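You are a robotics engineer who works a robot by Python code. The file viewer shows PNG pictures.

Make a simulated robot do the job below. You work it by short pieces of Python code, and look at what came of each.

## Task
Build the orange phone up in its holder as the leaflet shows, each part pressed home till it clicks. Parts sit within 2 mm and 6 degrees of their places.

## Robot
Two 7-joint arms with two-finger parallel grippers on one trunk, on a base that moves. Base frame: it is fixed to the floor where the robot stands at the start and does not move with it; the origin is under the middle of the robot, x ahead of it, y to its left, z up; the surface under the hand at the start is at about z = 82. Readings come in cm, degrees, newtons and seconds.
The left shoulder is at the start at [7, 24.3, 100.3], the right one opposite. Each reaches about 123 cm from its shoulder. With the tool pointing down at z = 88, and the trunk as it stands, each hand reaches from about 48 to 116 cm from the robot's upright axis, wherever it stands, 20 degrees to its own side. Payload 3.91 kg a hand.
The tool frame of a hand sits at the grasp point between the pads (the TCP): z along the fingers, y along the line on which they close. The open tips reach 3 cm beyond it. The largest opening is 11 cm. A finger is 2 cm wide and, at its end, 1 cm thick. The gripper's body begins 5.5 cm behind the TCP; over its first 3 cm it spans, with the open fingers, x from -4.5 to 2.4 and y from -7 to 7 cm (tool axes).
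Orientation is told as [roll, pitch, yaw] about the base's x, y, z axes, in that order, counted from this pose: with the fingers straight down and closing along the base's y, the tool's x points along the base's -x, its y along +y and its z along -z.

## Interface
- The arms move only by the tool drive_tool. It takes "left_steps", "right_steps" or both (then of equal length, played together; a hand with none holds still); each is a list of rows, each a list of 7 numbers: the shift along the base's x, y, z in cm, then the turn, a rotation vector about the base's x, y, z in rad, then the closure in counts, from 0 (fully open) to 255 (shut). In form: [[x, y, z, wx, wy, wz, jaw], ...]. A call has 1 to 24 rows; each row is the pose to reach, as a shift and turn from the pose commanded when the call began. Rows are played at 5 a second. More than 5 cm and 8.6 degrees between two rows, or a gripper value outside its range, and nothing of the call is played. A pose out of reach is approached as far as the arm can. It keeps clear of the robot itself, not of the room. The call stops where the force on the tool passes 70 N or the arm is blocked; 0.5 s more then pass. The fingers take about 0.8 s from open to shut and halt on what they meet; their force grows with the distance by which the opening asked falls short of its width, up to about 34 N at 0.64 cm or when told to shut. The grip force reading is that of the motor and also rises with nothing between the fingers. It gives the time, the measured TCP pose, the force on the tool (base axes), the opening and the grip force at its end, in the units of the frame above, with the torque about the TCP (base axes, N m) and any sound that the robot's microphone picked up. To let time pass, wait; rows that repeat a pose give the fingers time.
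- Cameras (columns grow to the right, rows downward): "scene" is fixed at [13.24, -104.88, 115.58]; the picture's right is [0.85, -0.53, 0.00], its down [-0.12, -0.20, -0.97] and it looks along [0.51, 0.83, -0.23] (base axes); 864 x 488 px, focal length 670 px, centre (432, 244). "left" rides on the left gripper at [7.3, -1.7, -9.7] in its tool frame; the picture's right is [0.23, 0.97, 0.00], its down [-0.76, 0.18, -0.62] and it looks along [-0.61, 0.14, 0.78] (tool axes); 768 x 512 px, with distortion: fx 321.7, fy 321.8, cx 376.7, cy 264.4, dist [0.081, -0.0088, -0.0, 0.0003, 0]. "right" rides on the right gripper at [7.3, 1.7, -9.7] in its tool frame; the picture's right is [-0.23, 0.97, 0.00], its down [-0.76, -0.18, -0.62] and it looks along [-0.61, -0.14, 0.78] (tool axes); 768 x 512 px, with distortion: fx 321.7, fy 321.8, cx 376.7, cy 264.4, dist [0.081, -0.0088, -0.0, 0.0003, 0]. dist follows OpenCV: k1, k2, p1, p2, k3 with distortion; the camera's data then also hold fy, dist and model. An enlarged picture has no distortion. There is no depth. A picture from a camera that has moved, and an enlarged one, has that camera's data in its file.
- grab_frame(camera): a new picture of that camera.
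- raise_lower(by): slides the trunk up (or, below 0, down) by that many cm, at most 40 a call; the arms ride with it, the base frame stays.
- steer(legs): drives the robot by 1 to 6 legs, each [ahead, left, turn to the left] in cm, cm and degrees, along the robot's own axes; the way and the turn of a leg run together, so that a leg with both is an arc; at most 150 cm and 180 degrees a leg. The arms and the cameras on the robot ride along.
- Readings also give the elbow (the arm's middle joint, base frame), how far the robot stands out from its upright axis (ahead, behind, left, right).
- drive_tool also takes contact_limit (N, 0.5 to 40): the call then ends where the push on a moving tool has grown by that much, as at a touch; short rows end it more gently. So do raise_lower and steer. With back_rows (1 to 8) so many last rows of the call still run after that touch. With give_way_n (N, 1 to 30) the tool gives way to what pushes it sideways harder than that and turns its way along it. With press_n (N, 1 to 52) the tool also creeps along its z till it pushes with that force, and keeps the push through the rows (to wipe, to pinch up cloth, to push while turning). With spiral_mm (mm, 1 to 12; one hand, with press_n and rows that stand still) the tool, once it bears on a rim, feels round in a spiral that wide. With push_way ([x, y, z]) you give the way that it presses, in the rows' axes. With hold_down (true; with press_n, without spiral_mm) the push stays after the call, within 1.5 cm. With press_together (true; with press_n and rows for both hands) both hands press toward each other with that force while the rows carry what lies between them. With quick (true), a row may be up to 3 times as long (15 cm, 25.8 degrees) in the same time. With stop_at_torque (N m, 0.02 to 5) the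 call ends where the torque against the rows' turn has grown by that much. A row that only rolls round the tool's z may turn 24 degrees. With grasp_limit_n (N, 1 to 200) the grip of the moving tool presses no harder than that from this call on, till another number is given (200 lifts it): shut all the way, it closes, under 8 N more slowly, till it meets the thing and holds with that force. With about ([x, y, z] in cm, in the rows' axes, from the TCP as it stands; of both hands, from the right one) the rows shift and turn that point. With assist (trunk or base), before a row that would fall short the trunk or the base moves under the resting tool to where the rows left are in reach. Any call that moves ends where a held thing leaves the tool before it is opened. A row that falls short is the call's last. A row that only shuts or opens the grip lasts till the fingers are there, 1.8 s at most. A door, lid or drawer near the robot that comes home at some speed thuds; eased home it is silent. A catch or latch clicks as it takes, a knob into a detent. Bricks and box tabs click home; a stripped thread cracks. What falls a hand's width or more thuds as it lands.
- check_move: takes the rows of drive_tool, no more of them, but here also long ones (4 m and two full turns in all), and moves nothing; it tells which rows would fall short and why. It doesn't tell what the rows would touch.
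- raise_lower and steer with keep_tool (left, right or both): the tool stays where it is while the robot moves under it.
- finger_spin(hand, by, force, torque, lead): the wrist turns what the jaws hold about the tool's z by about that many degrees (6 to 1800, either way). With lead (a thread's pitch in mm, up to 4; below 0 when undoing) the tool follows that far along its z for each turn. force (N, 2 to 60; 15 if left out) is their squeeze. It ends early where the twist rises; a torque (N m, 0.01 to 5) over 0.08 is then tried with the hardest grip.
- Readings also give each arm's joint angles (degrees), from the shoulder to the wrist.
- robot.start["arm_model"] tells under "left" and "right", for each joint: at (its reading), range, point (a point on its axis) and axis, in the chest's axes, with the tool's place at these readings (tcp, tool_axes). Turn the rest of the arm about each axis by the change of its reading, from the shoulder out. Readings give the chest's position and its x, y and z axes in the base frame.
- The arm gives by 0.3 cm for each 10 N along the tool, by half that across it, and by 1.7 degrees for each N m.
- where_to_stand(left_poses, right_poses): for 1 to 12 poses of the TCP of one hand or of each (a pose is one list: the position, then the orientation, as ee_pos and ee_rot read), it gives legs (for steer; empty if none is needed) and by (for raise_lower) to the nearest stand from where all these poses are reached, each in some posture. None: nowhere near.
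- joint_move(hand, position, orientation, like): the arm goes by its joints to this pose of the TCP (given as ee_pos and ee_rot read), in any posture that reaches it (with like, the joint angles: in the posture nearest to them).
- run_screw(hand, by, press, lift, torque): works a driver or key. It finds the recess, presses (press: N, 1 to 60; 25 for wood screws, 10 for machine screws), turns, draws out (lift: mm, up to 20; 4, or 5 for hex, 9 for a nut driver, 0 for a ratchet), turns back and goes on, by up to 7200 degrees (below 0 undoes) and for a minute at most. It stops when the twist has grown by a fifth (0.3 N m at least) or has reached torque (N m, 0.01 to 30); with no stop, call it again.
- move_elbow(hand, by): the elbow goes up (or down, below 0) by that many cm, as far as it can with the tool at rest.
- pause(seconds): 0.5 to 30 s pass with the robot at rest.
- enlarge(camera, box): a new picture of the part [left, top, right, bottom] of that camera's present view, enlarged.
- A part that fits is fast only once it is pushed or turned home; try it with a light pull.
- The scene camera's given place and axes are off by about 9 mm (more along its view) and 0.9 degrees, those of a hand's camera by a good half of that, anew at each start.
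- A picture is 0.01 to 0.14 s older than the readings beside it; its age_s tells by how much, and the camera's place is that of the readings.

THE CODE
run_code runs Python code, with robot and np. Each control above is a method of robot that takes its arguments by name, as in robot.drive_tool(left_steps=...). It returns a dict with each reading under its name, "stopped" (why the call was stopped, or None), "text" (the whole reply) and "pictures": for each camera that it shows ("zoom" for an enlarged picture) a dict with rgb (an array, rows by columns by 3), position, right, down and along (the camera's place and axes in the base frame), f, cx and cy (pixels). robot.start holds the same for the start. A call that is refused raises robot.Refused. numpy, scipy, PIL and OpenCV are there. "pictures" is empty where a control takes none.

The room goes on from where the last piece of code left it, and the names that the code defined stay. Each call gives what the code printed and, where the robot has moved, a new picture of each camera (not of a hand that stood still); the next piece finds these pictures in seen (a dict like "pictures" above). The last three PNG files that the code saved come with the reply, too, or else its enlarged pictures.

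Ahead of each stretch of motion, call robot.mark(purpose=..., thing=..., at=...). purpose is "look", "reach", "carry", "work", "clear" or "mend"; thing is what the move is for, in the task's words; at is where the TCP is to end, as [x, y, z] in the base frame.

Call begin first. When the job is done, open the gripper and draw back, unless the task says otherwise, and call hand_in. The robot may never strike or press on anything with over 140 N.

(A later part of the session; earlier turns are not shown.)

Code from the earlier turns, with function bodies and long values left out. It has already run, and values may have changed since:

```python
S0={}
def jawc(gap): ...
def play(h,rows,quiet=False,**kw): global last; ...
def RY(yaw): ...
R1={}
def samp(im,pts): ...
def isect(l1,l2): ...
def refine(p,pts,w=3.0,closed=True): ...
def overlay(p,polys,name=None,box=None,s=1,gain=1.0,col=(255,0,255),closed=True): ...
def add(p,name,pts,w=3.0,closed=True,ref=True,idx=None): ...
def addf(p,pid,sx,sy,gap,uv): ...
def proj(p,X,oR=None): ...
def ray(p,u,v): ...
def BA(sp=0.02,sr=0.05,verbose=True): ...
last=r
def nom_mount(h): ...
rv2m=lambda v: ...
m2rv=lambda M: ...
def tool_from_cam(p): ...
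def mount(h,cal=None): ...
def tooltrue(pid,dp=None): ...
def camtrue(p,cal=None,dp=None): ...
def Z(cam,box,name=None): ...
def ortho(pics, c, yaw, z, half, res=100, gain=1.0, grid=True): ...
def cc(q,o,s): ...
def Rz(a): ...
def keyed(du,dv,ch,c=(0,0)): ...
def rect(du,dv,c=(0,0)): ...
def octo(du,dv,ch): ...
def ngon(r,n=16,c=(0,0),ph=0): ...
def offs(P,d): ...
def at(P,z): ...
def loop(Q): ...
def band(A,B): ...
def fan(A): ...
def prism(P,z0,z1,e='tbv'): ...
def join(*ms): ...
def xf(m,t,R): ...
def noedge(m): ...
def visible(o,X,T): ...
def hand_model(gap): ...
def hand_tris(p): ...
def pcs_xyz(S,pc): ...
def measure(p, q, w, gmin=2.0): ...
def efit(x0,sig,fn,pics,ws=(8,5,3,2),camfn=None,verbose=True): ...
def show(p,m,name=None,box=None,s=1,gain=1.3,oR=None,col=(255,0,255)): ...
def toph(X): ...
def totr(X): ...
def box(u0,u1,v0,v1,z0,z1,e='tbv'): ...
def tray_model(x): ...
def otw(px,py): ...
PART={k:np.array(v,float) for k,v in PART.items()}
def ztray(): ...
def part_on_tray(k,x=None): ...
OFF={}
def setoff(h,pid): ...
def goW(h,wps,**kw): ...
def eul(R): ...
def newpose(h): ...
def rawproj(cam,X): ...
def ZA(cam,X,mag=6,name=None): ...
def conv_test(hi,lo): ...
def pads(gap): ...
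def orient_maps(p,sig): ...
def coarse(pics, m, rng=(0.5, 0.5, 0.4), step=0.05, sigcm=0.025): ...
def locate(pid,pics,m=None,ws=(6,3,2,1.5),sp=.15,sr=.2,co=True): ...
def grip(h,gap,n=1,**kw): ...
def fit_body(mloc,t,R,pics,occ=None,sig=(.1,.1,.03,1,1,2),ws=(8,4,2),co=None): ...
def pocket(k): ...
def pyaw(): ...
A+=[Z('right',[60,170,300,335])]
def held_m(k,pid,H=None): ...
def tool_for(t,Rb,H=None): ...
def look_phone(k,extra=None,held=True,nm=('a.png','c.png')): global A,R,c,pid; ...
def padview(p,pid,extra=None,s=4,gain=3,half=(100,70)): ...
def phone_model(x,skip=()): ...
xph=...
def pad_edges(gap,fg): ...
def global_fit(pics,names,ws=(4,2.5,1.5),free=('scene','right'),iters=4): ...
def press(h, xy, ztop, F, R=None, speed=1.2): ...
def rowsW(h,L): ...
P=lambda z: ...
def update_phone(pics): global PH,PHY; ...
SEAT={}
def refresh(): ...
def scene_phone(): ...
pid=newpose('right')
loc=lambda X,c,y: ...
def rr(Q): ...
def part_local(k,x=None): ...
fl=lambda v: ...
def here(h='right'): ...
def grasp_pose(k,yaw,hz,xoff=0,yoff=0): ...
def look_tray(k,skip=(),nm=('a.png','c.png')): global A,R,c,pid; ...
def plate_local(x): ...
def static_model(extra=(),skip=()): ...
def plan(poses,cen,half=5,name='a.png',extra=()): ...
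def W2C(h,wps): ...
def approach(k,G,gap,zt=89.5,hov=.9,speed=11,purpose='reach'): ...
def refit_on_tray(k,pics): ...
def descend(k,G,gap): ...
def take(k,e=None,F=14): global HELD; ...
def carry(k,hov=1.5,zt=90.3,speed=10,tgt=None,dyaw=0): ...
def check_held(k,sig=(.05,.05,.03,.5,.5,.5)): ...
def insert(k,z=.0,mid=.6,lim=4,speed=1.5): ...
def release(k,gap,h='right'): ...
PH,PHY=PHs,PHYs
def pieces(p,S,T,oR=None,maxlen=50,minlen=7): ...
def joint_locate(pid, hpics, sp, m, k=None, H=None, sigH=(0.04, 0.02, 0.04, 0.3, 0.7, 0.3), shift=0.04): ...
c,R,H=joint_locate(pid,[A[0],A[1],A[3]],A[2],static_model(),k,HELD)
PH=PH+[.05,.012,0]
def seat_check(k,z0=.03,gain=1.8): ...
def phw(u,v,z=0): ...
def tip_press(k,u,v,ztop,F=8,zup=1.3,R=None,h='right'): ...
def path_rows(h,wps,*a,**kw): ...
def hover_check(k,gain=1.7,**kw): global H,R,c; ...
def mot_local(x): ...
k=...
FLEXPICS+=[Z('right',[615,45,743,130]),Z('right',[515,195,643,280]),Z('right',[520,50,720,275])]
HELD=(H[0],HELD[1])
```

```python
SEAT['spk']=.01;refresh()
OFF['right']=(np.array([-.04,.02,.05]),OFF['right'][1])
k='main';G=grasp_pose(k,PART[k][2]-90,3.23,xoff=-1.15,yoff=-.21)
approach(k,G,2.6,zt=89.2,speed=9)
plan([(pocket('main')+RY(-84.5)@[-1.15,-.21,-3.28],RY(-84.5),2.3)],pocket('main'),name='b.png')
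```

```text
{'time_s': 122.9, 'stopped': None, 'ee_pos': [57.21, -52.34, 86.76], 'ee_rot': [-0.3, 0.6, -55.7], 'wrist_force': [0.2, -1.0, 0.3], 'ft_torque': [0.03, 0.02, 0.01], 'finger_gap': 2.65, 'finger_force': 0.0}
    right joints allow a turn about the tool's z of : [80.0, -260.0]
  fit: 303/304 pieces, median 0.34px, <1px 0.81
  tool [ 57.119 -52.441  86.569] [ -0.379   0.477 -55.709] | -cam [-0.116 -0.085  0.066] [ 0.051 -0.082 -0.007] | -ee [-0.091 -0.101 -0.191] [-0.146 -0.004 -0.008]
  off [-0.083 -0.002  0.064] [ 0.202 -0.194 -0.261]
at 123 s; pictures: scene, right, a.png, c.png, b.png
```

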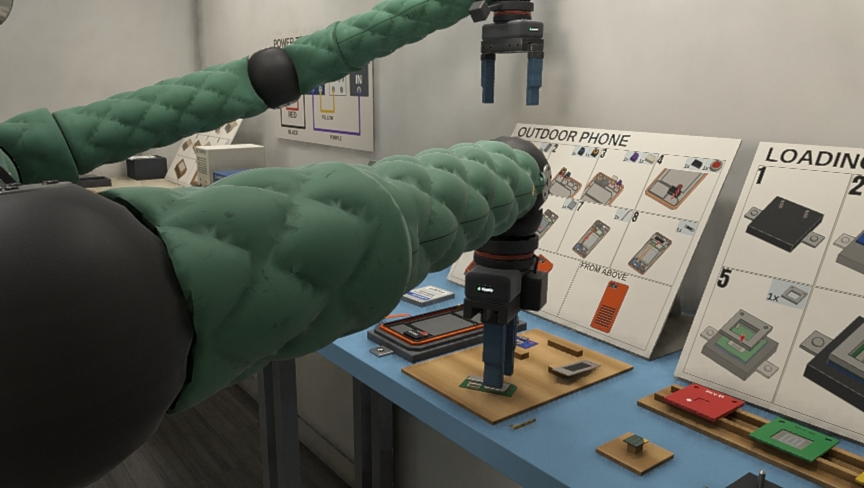

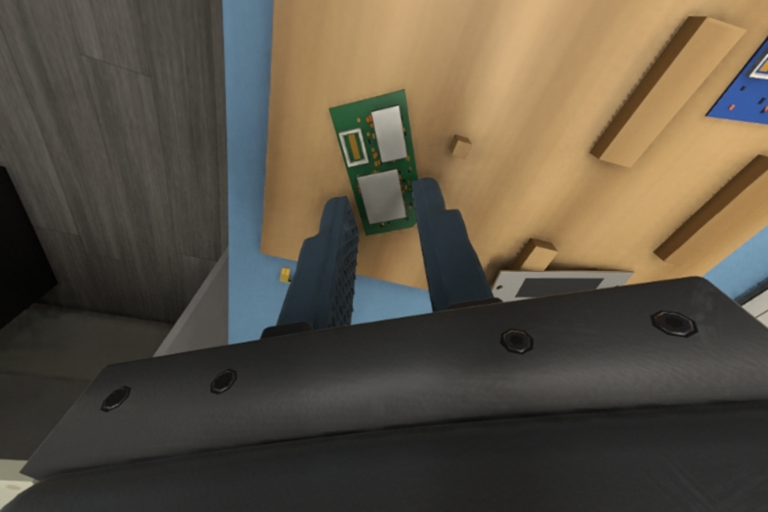

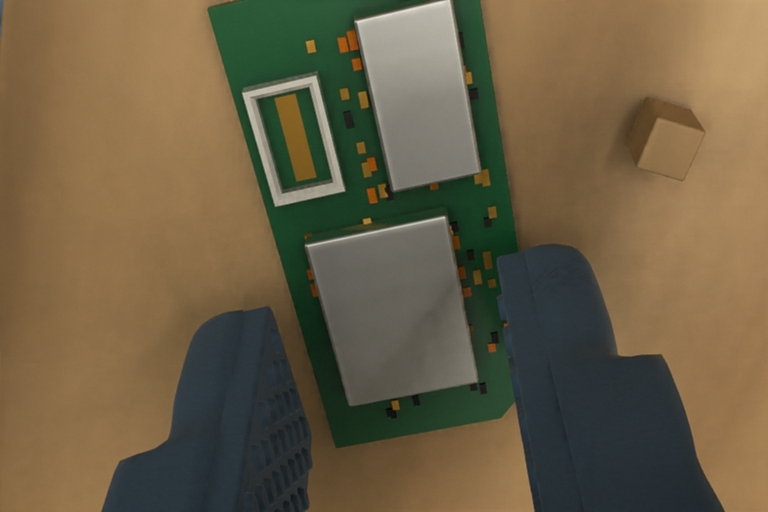

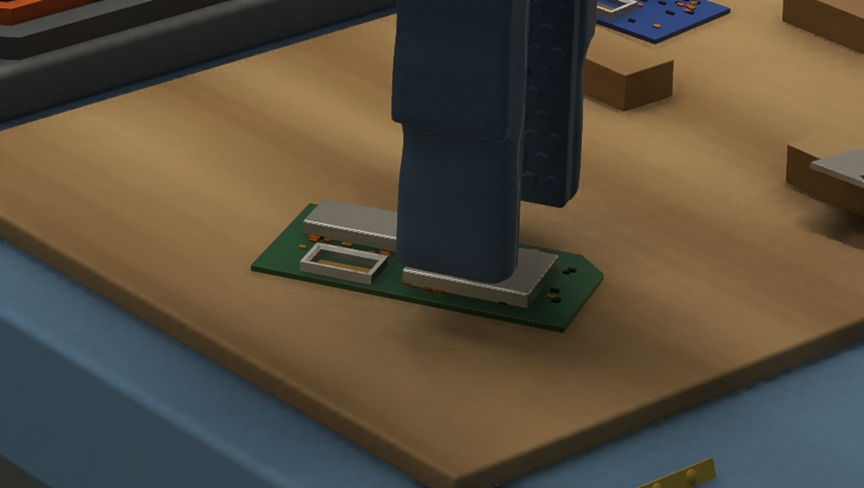

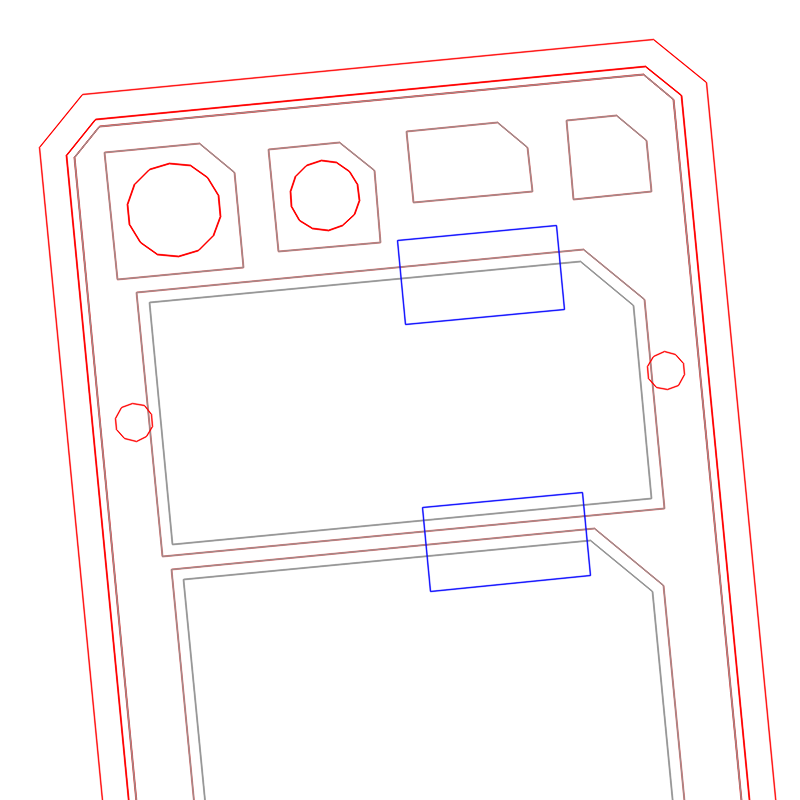

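```python
occ=noedge(static_model(skip=(k,)))
A.append(ZA('right',[*(PART[k][:2]+Rz(PART[k][2])[:2,:2]@[0,1.5]),82.7],6))
PART[k],sd=efit(PART[k],[.03,.03,.5]+[.02]*(len(PART[k])-3),lambda x:join(part_on_tray(k,x),occ),[A[0],A[4],A[2],R1['b'],S0['t2']],ws=(3,2,1.5));print(PART[k])
def descend(k,G,gap):
    r=goW('right',[(G[0],G[1],gap)],speed=2,hold=2,contact_limit=4)
    look_tray(k);e=G[0]-c;print('  err',e);return e
G=grasp_pose(k,PART[k][2]-90,3.22,xoff=-1.15,yoff=PART[k][7])
e=descend(k,G,2.6)
if np.abs(e).max()<.12: take(k,None if abs(e[2])<.04 else e*[1,1,.6])
```

```text
fit: 438/440 pieces, median 0.28px, <1px 0.85
[ 56.603 -51.388  33.887   2.99    5.976   0.596   0.127  -0.201  -0.999   1.784   2.371   0.419  -0.897   1.397   0.881   1.379   0.316   0.117
   0.61    1.594   1.117   1.964   0.431]
{'time_s': 124.5, 'stopped': None, 'ee_pos': [57.12, -52.53, 85.56], 'ee_rot': [0.1, -0.2, -56.3], 'wrist_force': [-0.6, -0.8, 1.9], 'ft_torque': [0.01, -0.05, 0.0], 'finger_gap': 2.65, 'finger_force': 0.2}
    left_mean force : [-0.03, -0.3, -0.2]
    right_mean force : [-0.32, -0.46, 1.92]
    right joints allow a turn about the tool's z of : [80.0, -260.0]
  fit: 295/297 pieces, median 0.29px, <1px 0.81
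  tool [ 57.093 -52.546  85.607] [  0.012  -0.307 -56.207] | -cam [-0.162  0.08   0.026] [-0.055 -0.017 -0.174] | -ee [-0.027 -0.016  0.047] [-0.138  0.014  0.092]
  off [-0.099  0.09   0.129] [ 0.45  -0.014 -0.166]
  err [-0.015  0.092  0.066]
{'time_s': 125.9, 'stopped': None, 'ee_pos': [57.14, -52.4, 85.55], 'ee_rot': [0.0, 0.0, -56.3], 'wrist_force': [-0.1, -0.3, -0.5], 'ft_torque': [0.0, 0.0, -0.01], 'finger_gap': 1.74, 'finger_force': 13.5}
    left_mean force : [-0.13, 0.08, -0.01]
    right_mean force : [-0.38, 0.1, 0.0]
    right joints allow a turn about the tool's z of : [80.0, -260.0]
  fit: 76/77 pieces, median 0.23px, <1px 0.87
  tool [ 57.127 -52.474  85.652] [ -0.12   -0.104 -56.188] | -cam [ 0.012  0.077 -0.02 ] [-0.16   0.116  0.05 ] | -ee [-0.013 -0.074  0.102] [-0.153  0.042  0.112]
  off [-0.148  0.11   0.124] [ 0.355 -0.236 -0.186]
  fit: 130/131 pieces, median 0.74px, <1px 0.66
  body [ 56.615 -51.358  82.454] [ 0.001  0.002 34.038] sd [0.002 0.002 0.001 0.01  0.01  0.081]
  held [1.219 0.203 3.196]
at 126 s; pictures: scene, right, c.png, a.png
```

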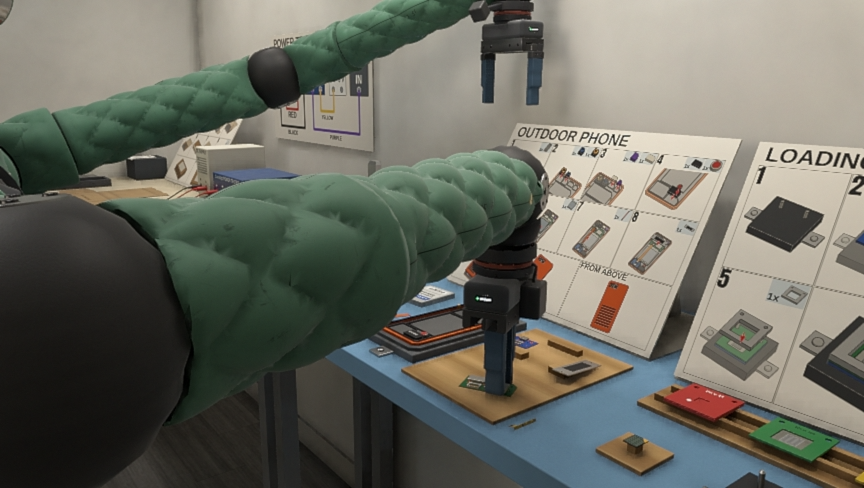

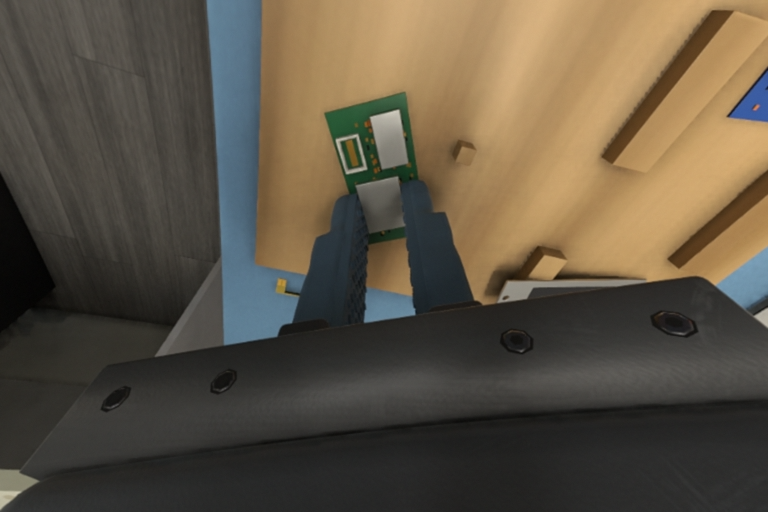

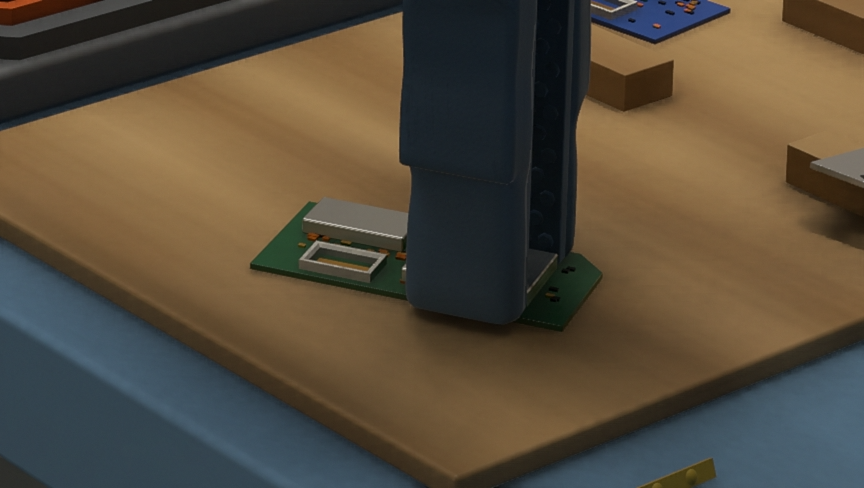

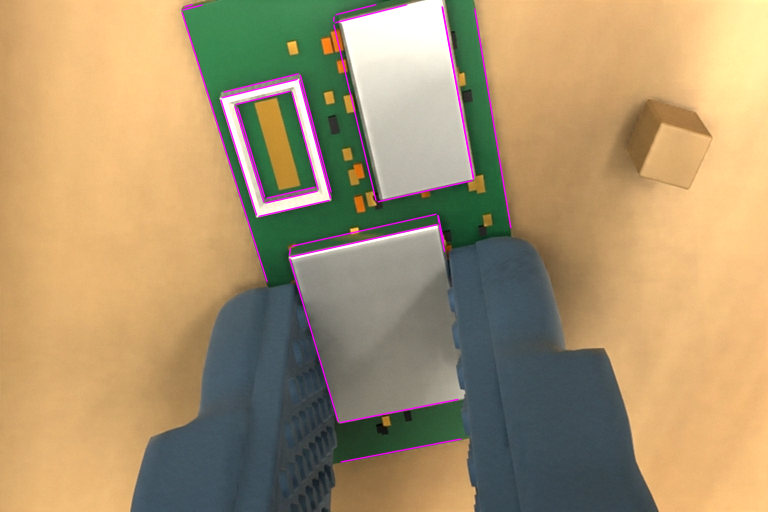

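```python
HELD=(HELD[0],RY(-90).T)
MAG=dict(main=3.2,sub=4.5,batt=2.6)
def look_phone(k,extra=None,held=True,nm=('a.png','c.png')):
    global pid,A,c,R
    pid=newpose('right');pk=pocket(k)
    A=[ZA('right',pk+[0,0,.5],MAG.get(k,6),nm[0]),ZA('right',PH+Rz(PHY)@[np.sign(toph(pk)[0])*5,0,0],2.5),ZA('scene',pk+[0,0,.6],6,nm[1]),ZA('right',PH+Rz(PHY)@[-np.sign(toph(pk)[0])*3,0,0],3)]
    c,R=locate(pid,[A[0],A[1],A[3]],static_model([noedge(held_m(k,pid) if held else xf(part_local(k),pk,Rz(pyaw())))]));setoff('right',pid)
    if held: print('  part-pocket (phone axes)',(c+R@HELD[0]-pk)@Rz(pyaw()),np.degrees(m2rv(Rz(pyaw()).T@R@HELD[1])))
carry(k,hov=1.6,zt=90,speed=10);hover_check(k,sigH=(.04,.04,.04,1,1.5,.7))
```

```text
{'time_s': 130.0, 'stopped': None, 'ee_pos': [66.64, -35.32, 88.46], 'ee_rot': [-0.3, 0.1, -84.4], 'wrist_force': [-0.8, 0.3, -0.6], 'ft_torque': [-0.03, 0.02, 0.03], 'finger_gap': 1.73, 'finger_force': 12.6}
    left_mean force : [0.09, -0.4, 0.04]
    right_mean force : [-0.08, -0.28, 0.33]
    right joints allow a turn about the tool's z of : [50.0, -300.0]
  fit: 707/732 pieces, median 0.17px, <1px 0.85
  tool [ 66.521 -35.489  88.406] [ -0.307   0.073 -84.328] | -cam [-0.303  0.021  0.065] [ 0.079 -0.024  0.034] | -ee [-0.119 -0.169 -0.054] [-0.028  0.005  0.072]
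  off [-0.081  0.049  0.091] [ 0.312 -0.548 -0.342]
  part-pocket (phone axes) [-0.081  0.072  1.634] [0.073 0.308 0.155]
  fit: 1549/1561 pieces, median 0.21px, <1px 0.88
  joint: tool [ 66.518 -35.488  88.41 ] [ -0.285   0.072 -84.321] d [-0.002  0.001  0.004] shift [0.009 0.008]
  in hand [1.225 0.197 3.151] [ 0.079 -0.021  0.067] sd [0.002 0.002 0.004 0.174 0.063 0.061]
  off [-0.079  0.048  0.087] [ 0.311 -0.525 -0.348]
[-0.088  0.08   1.683]
at 130 s; pictures: scene, right, a.png, c.png
```

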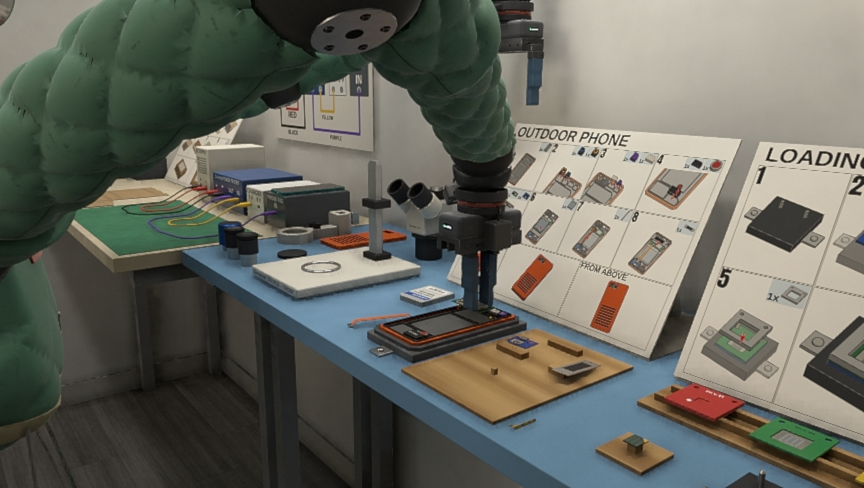

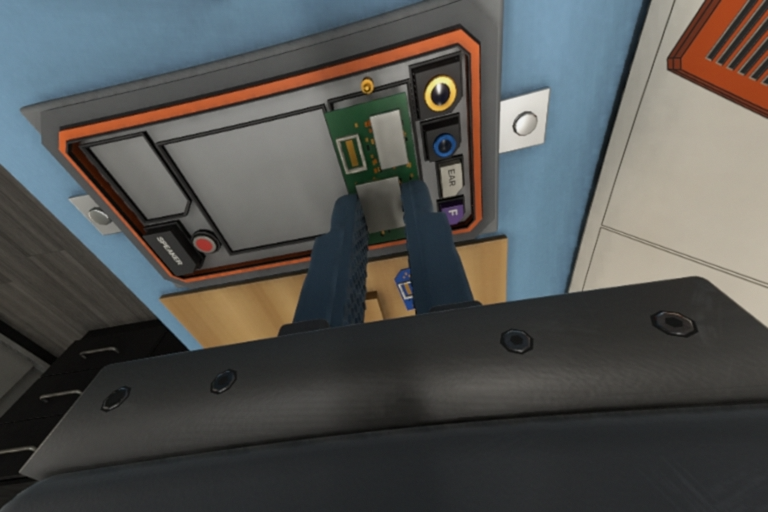

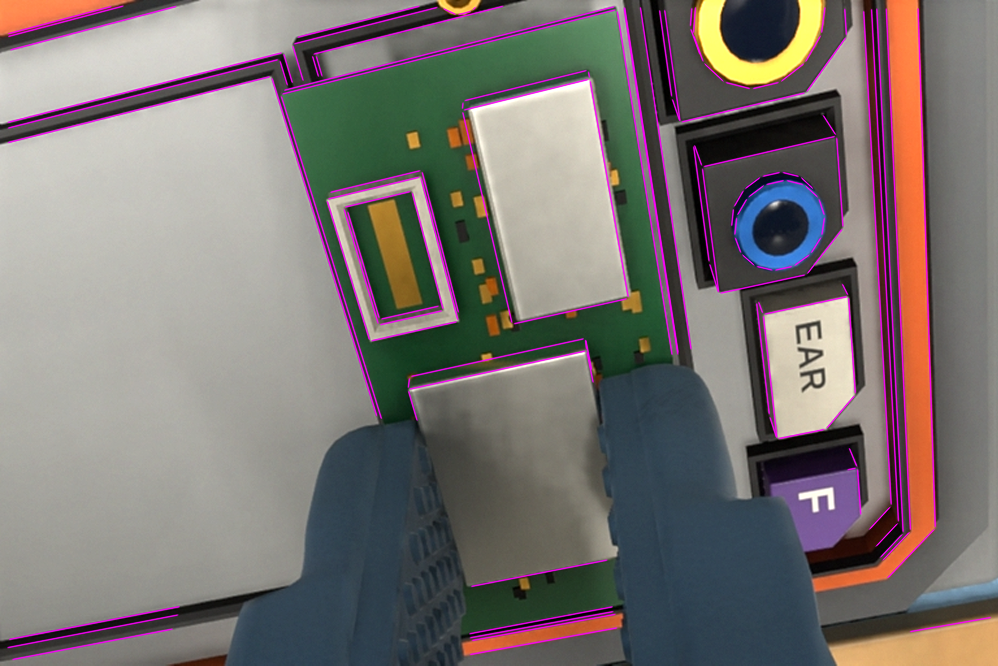

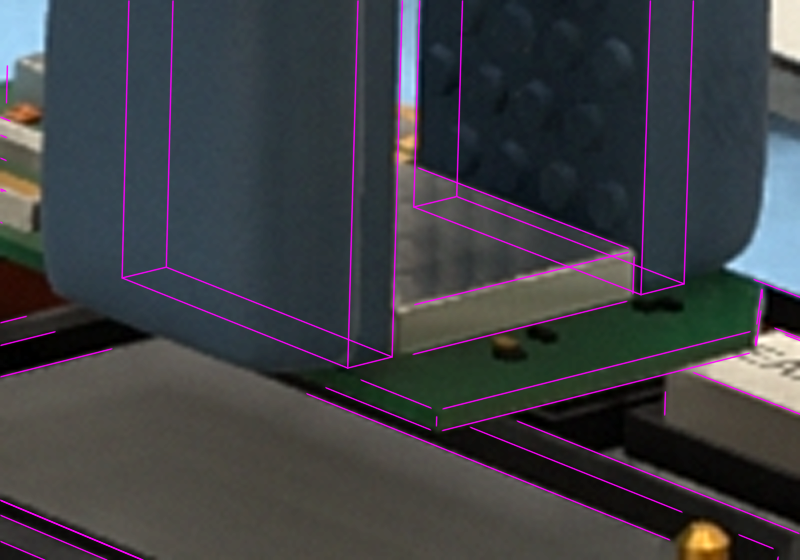

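```python
HELD=H
r=insert(k,z=.11,mid=1.1,lim=2.5)
```

```text
{'time_s': 132.4, 'stopped': None, 'ee_pos': [66.75, -35.52, 86.98], 'ee_rot': [0.1, -0.3, -84.9], 'wrist_force': [0.4, 0.9, -0.8], 'ft_torque': [0.03, -0.01, -0.01], 'finger_gap': 1.73, 'finger_force': 13.2}
    left_mean force : [-0.21, 0.23, -0.06]
    right_mean force : [-0.49, 0.71, 0.05]
    right joints allow a turn about the tool's z of : [50.0, -300.0]
  fit: 749/755 pieces, median 0.16px, <1px 0.88
  tool [ 66.594 -35.596  86.909] [  0.057  -0.2   -84.735] | -cam [-0.155  0.098 -0.017] [ 0.017  0.02  -0.002] | -ee [-0.156 -0.076 -0.071] [0.096 0.052 0.165]
  off [-0.081  0.085  0.015] [ 0.531 -0.529 -0.027]
  part-pocket (phone axes) [ 0.004 -0.051  0.176] [-0.22   0.023 -0.32 ]
at 132 s; pictures: scene, right, a.png, c.png
```

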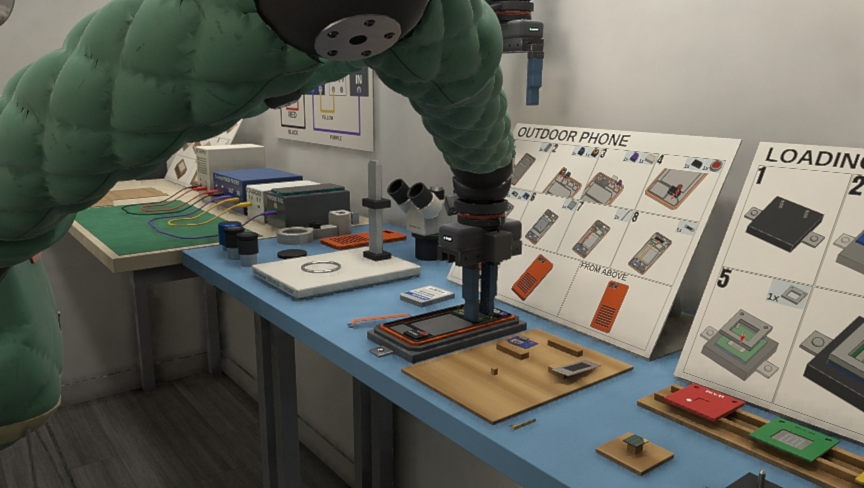

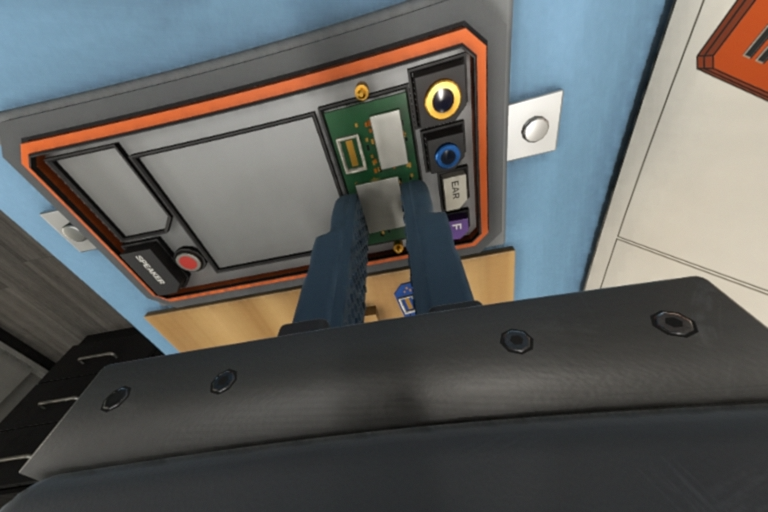

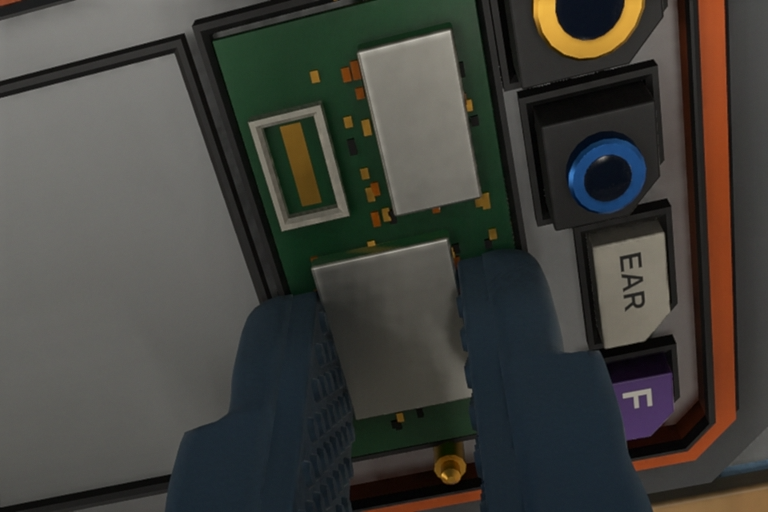

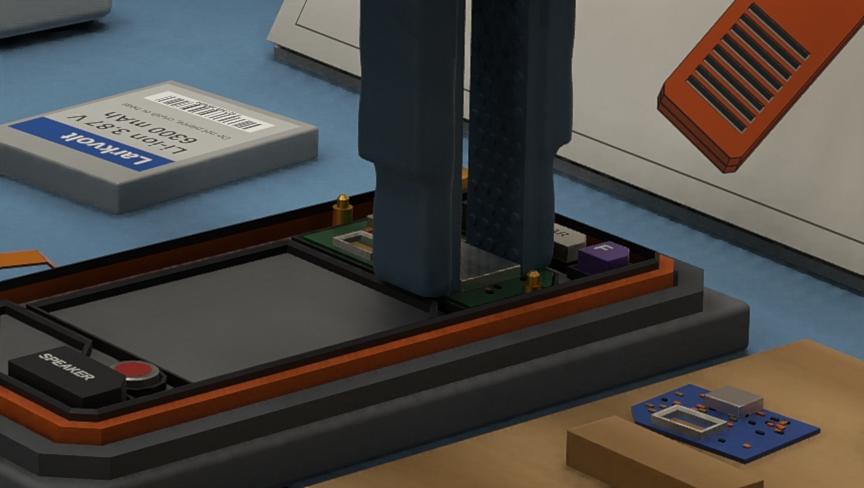

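```python
d=[-.005,.04,-.06,0,0,np.radians(.25)]
r=play('right',[d+[255]]*2+[d+[jawc(2.25)]])
seat_check(k,z0=.1)
```

```text
{'time_s': 133.7, 'stopped': None, 'ee_pos': [66.71, -35.52, 86.94], 'ee_rot': [0.0, -0.1, -84.6], 'wrist_force': [0.0, 0.0, 2.3], 'ft_torque': [-0.02, 0.0, 0.04], 'finger_gap': 2.45, 'finger_force': 0.0}
    left_mean force : [-0.25, 0.02, -0.07]
    right_mean force : [0.25, -0.32, 2.17]
    right joints allow a turn about the tool's z of : [50.0, -300.0]
  fit: 718/729 pieces, median 0.19px, <1px 0.89
  tool [ 66.568 -35.623  86.862] [ -0.059  -0.005 -84.472] | -cam [-0.158 -0.061 -0.115] [0.052 0.107 0.068] | -ee [-0.142 -0.103 -0.078] [0.088 0.068 0.128]
  off [-0.06   0.153  0.002] [ 0.351 -0.66  -0.041]
  fit: 131/133 pieces, median 0.31px, <1px 0.76
  body [ 66.66  -34.331  83.681] [0.086 0.186 5.633] sd [0.002 0.002 0.005 0.1   0.247 0.072]
  seat [-0.013 -0.012  0.104]
at 134 s; pictures: scene, right, a.png, c.png
```

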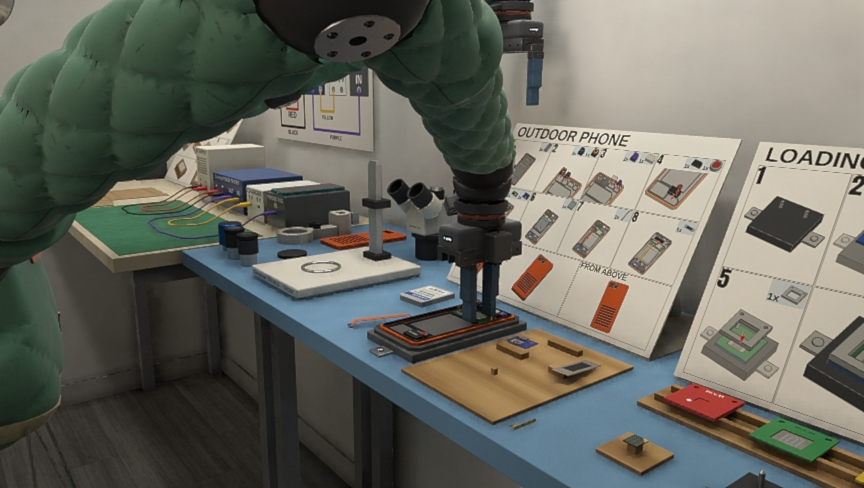

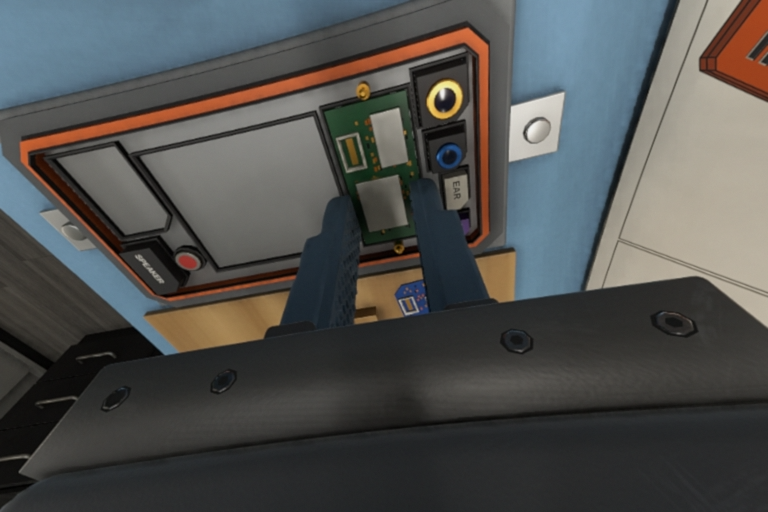

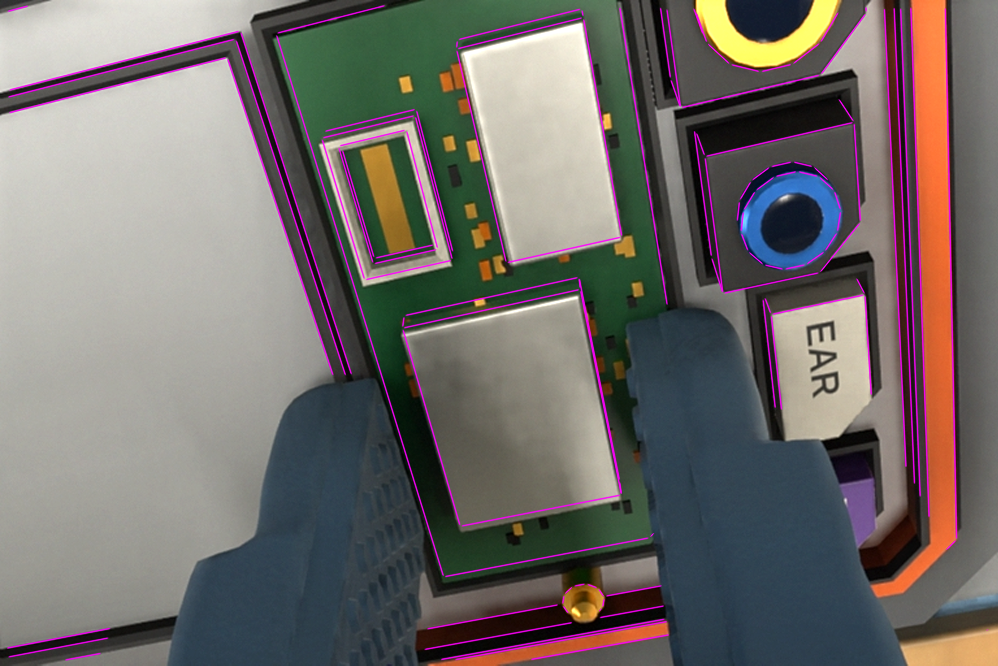

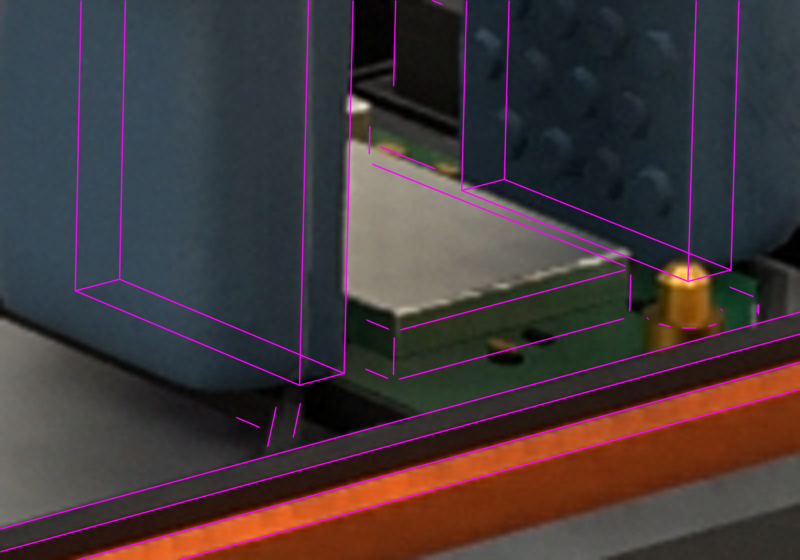

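```python
OFF['right']=(OFF['right'][0]+[0,-.05,.05],OFF['right'][1])
r=tip_press(k,4.69,0,.42,zup=1.3,F=9)
look_phone(k,held=False);print('tip',toph(c)-[0,0,3+xph[61]])
SEAT['main']=.0;refresh()
g=PART['sub'];Gs=grasp_pose('sub',g[2]+180,3.15,xoff=.35,yoff=-g[13]);plan([(*Gs,2.1)],Gs[0],name='b.png')
plan([(pocket('sub')+RY(185.5)@[.35,-g[13],-3.28],RY(185.5),1.8)],pocket('sub'),name='c.png',extra=[xf(part_local('sub'),pocket('sub'),Rz(pyaw()))])
```

```text
{'time_s': 135.8, 'stopped': None, 'ee_pos': [66.86, -34.24, 87.87], 'ee_rot': [0.0, 0.0, -84.5], 'wrist_force': [-0.2, -0.3, 0.3], 'ft_torque': [0.0, -0.02, 0.03], 'finger_gap': 0.01, 'finger_force': 14.7}
    left_mean force : [-0.59, 0.29, 0.09]
    right_mean force : [0.38, 0.07, 0.03]
    right joints allow a turn about the tool's z of : [50.0, -300.0]
{'time_s': 137.6, 'stopped': None, 'ee_pos': [66.79, -34.17, 87.0], 'ee_rot': [0.1, 0.0, -84.6], 'wrist_force': [-2.3, 0.7, 9.9], 'ft_torque': [0.04, 0.02, -0.01], 'finger_gap': 0.01, 'finger_force': 14.8}
    left_mean force : [0.43, 0.03, -0.07]
    right_mean force : [-1.45, 0.65, 9.25]
    right joints allow a turn about the tool's z of : [50.0, -300.0]
    heard : snap
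  fit: 787/792 pieces, median 0.16px, <1px 0.89
  tool [ 66.631 -34.306  87.006] [  0.067   0.06  -84.428] | -cam [-0.218 -0.166 -0.054] [-0.006 -0.047  0.041] | -ee [-0.159 -0.136  0.006] [0.057 0.039 0.172]
  off [-0.02   0.096 -0.281] [ 0.274 -0.541 -0.085]
tip [4.65  0.013 0.429]
at 138 s; pictures: scene, right, a.png, b.png, c.png
```

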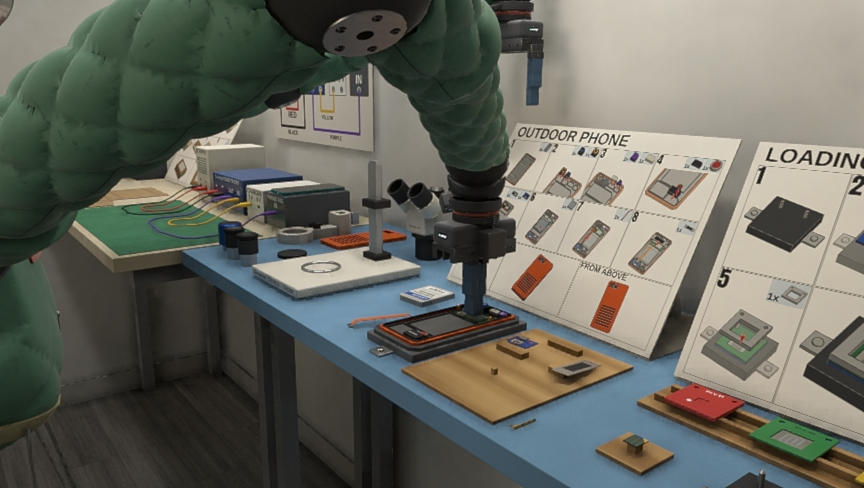

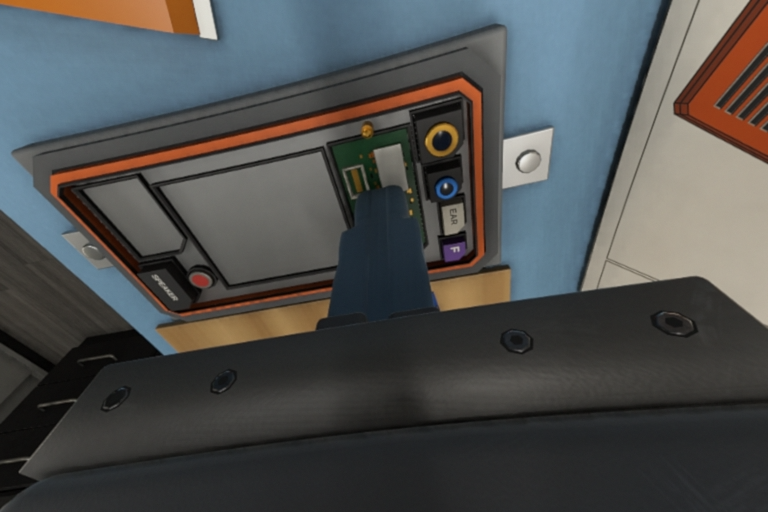

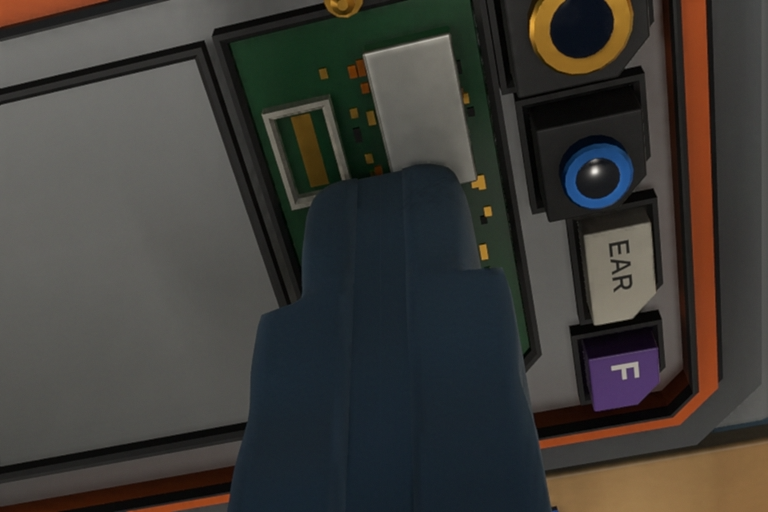

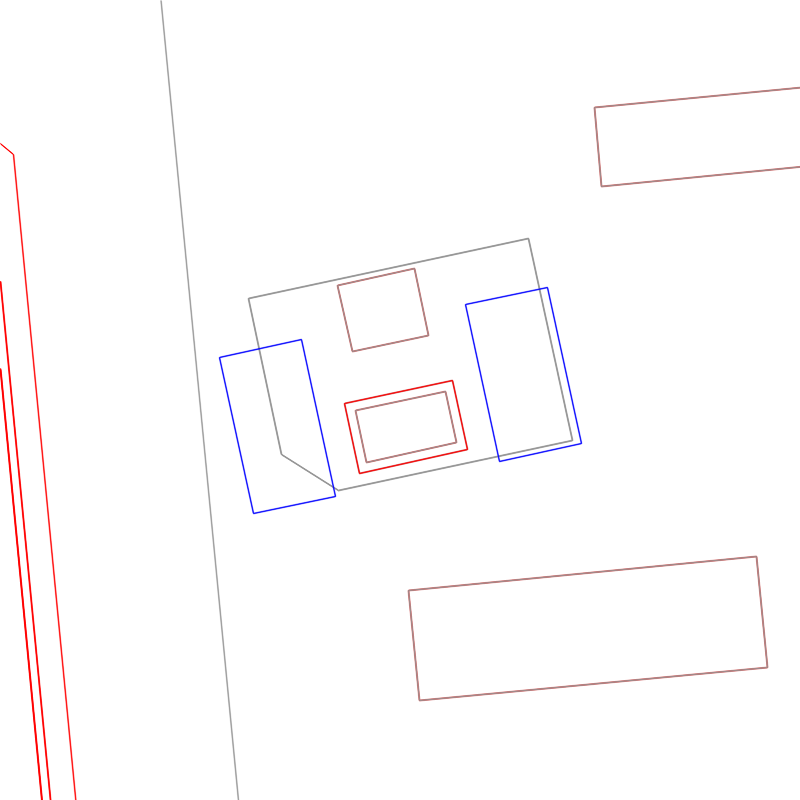

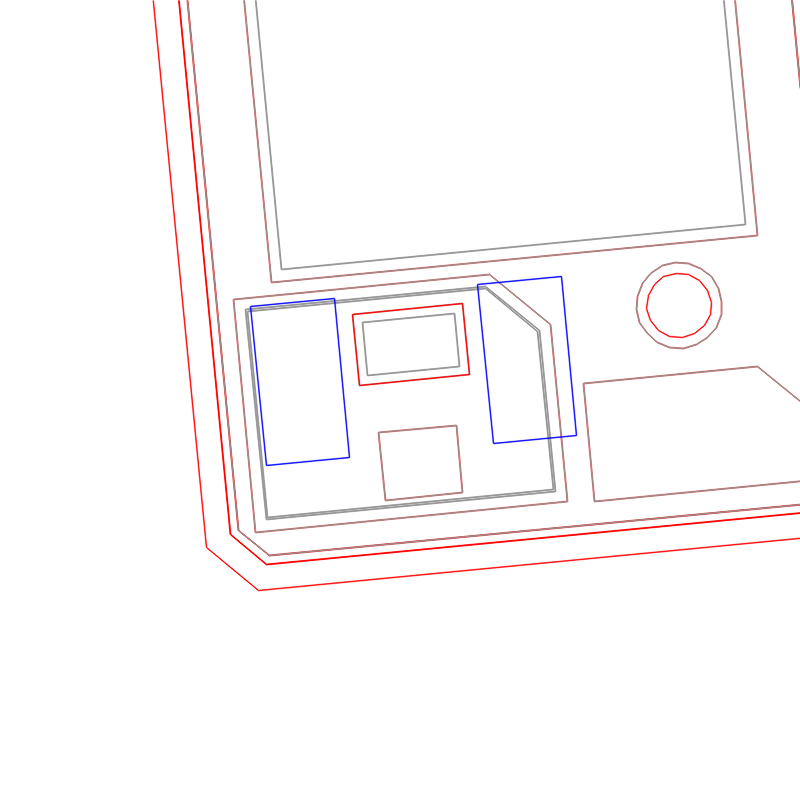

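```python
OFF['right']=(np.array([-.06,.03,.06]),OFF['right'][1])
k='sub';g=PART[k];G=grasp_pose(k,g[2]+180,3.16,xoff=1.08,yoff=-g[13])
approach(k,G,2.1,zt=89.2,speed=9)
plan([(*G,2.1)],G[0],name='b.png')
```

```text
{'time_s': 142.3, 'stopped': None, 'ee_pos': [66.88, -43.12, 86.42], 'ee_rot': [0.0, -0.7, 12.1], 'wrist_force': [-0.4, -0.3, -0.1], 'ft_torque': [-0.01, -0.02, -0.01], 'finger_gap': 2.08, 'finger_force': 0.0}
    right joints allow a turn about the tool's z of : [160.0, -200.0]
  fit: 447/453 pieces, median 0.48px, <1px 0.78
  tool [ 66.86  -43.156  86.486] [-0.103 -0.6   12.243] | -cam [-0.102  0.042 -0.018] [-0.188  0.182  0.051] | -ee [-0.02  -0.036  0.066] [-0.122  0.076  0.142]
  off [-0.062  0.057  0.086] [ 0.249  0.067 -0.216]
at 142 s; pictures: scene, right, a.png, c.png, b.png
```

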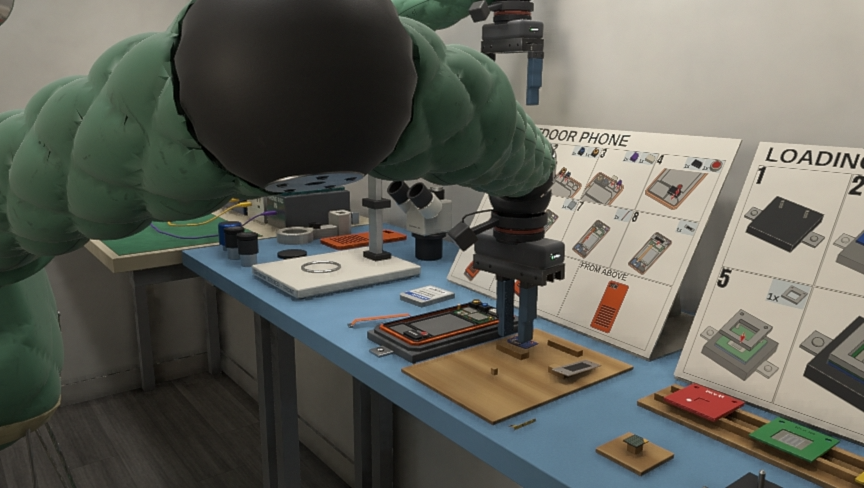

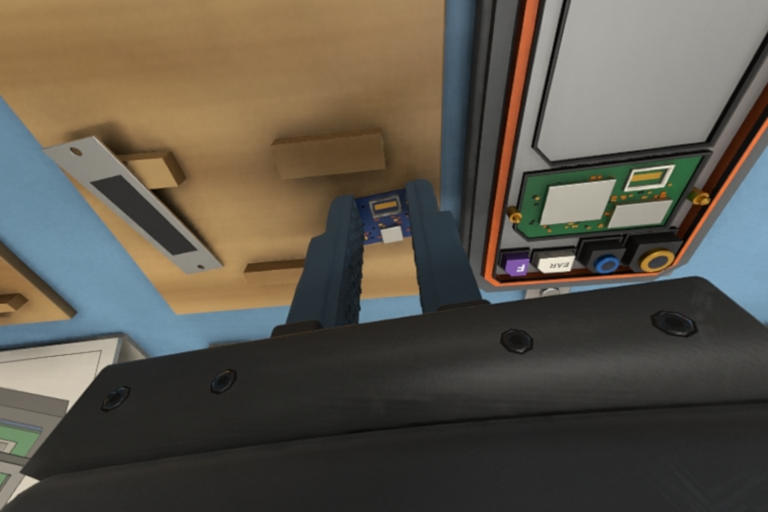

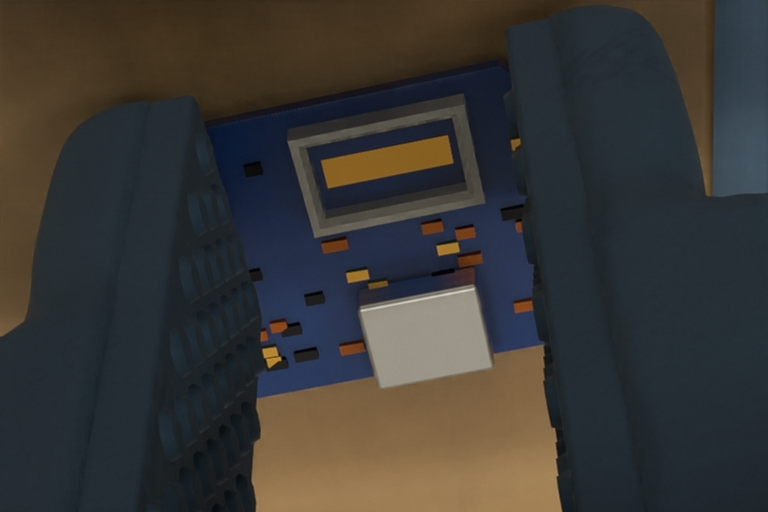

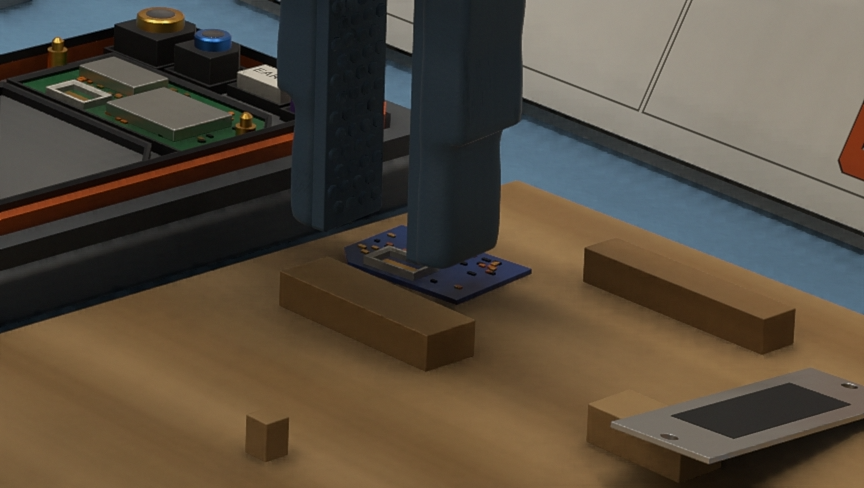

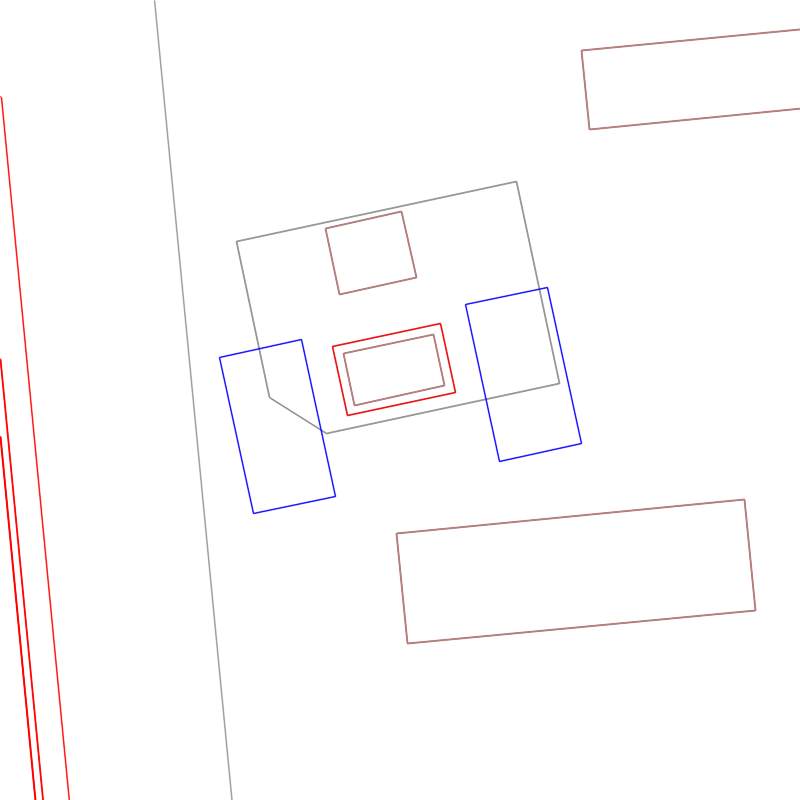

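```python
e=descend(k,G,2.1)
fz=last['right_mean force'][2];print(fz)
if np.abs(e).max()<.12:
    take(k,(np.array([e[0],e[1],.03*fz]) if fz>1.2 else (None if e[2]>-.025 else e)))
```

```text
{'time_s': 143.8, 'stopped': None, 'ee_pos': [66.91, -43.09, 85.64], 'ee_rot': [-0.2, -0.4, 12.1], 'wrist_force': [-0.6, 0.4, 1.6], 'ft_torque': [0.0, -0.03, 0.0], 'finger_gap': 2.08, 'finger_force': 0.1}
    left_mean force : [-0.26, 0.37, 0.05]
    right_mean force : [-0.44, 0.03, 1.66]
    right joints allow a turn about the tool's z of : [160.0, -200.0]
  fit: 413/428 pieces, median 0.59px, <1px 0.68
  tool [ 66.823 -43.157  85.646] [-0.141  0.247 12.316] | -cam [-0.22  -0.07   0.032] [-0.02   0.77  -0.005] | -ee [-0.087 -0.067  0.006] [-0.079  0.645  0.216]
  off [-0.027  0.085  0.053] [ 0.438 -0.145 -0.421]
  err [ 0.035  0.028 -0.034]
1.66
{'time_s': 145.3, 'stopped': None, 'ee_pos': [67.12, -43.03, 85.63], 'ee_rot': [-0.1, -0.3, 11.8], 'wrist_force': [0.1, 0.4, -0.1], 'ft_torque': [0.02, -0.02, -0.03], 'finger_gap': 1.35, 'finger_force': 14.6}
    left_mean force : [-0.08, -0.04, 0.05]
    right_mean force : [0.24, 0.22, 0.13]
    right joints allow a turn about the tool's z of : [160.0, -200.0]
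  fit: 295/296 pieces, median 0.24px, <1px 0.89
  tool [ 66.975 -43.055  85.691] [-0.297 -0.358 11.845] | -cam [-0.159 -0.006  0.096] [-0.205 -0.14  -0.021] | -ee [-0.145 -0.025  0.061] [-0.181 -0.097  0.044]
  off [-0.143  0.011  0.058] [0.466 0.477 0.052]
  fit: 63/63 pieces, median 0.80px, <1px 0.62
  body [ 68.069 -43.047  82.453] [   0.       0.    -167.508] sd [0.002 0.002 0.001 0.01  0.01  0.141]
  held [-1.052 -0.199  3.246]
at 145 s; pictures: scene, right, c.png, a.png
```

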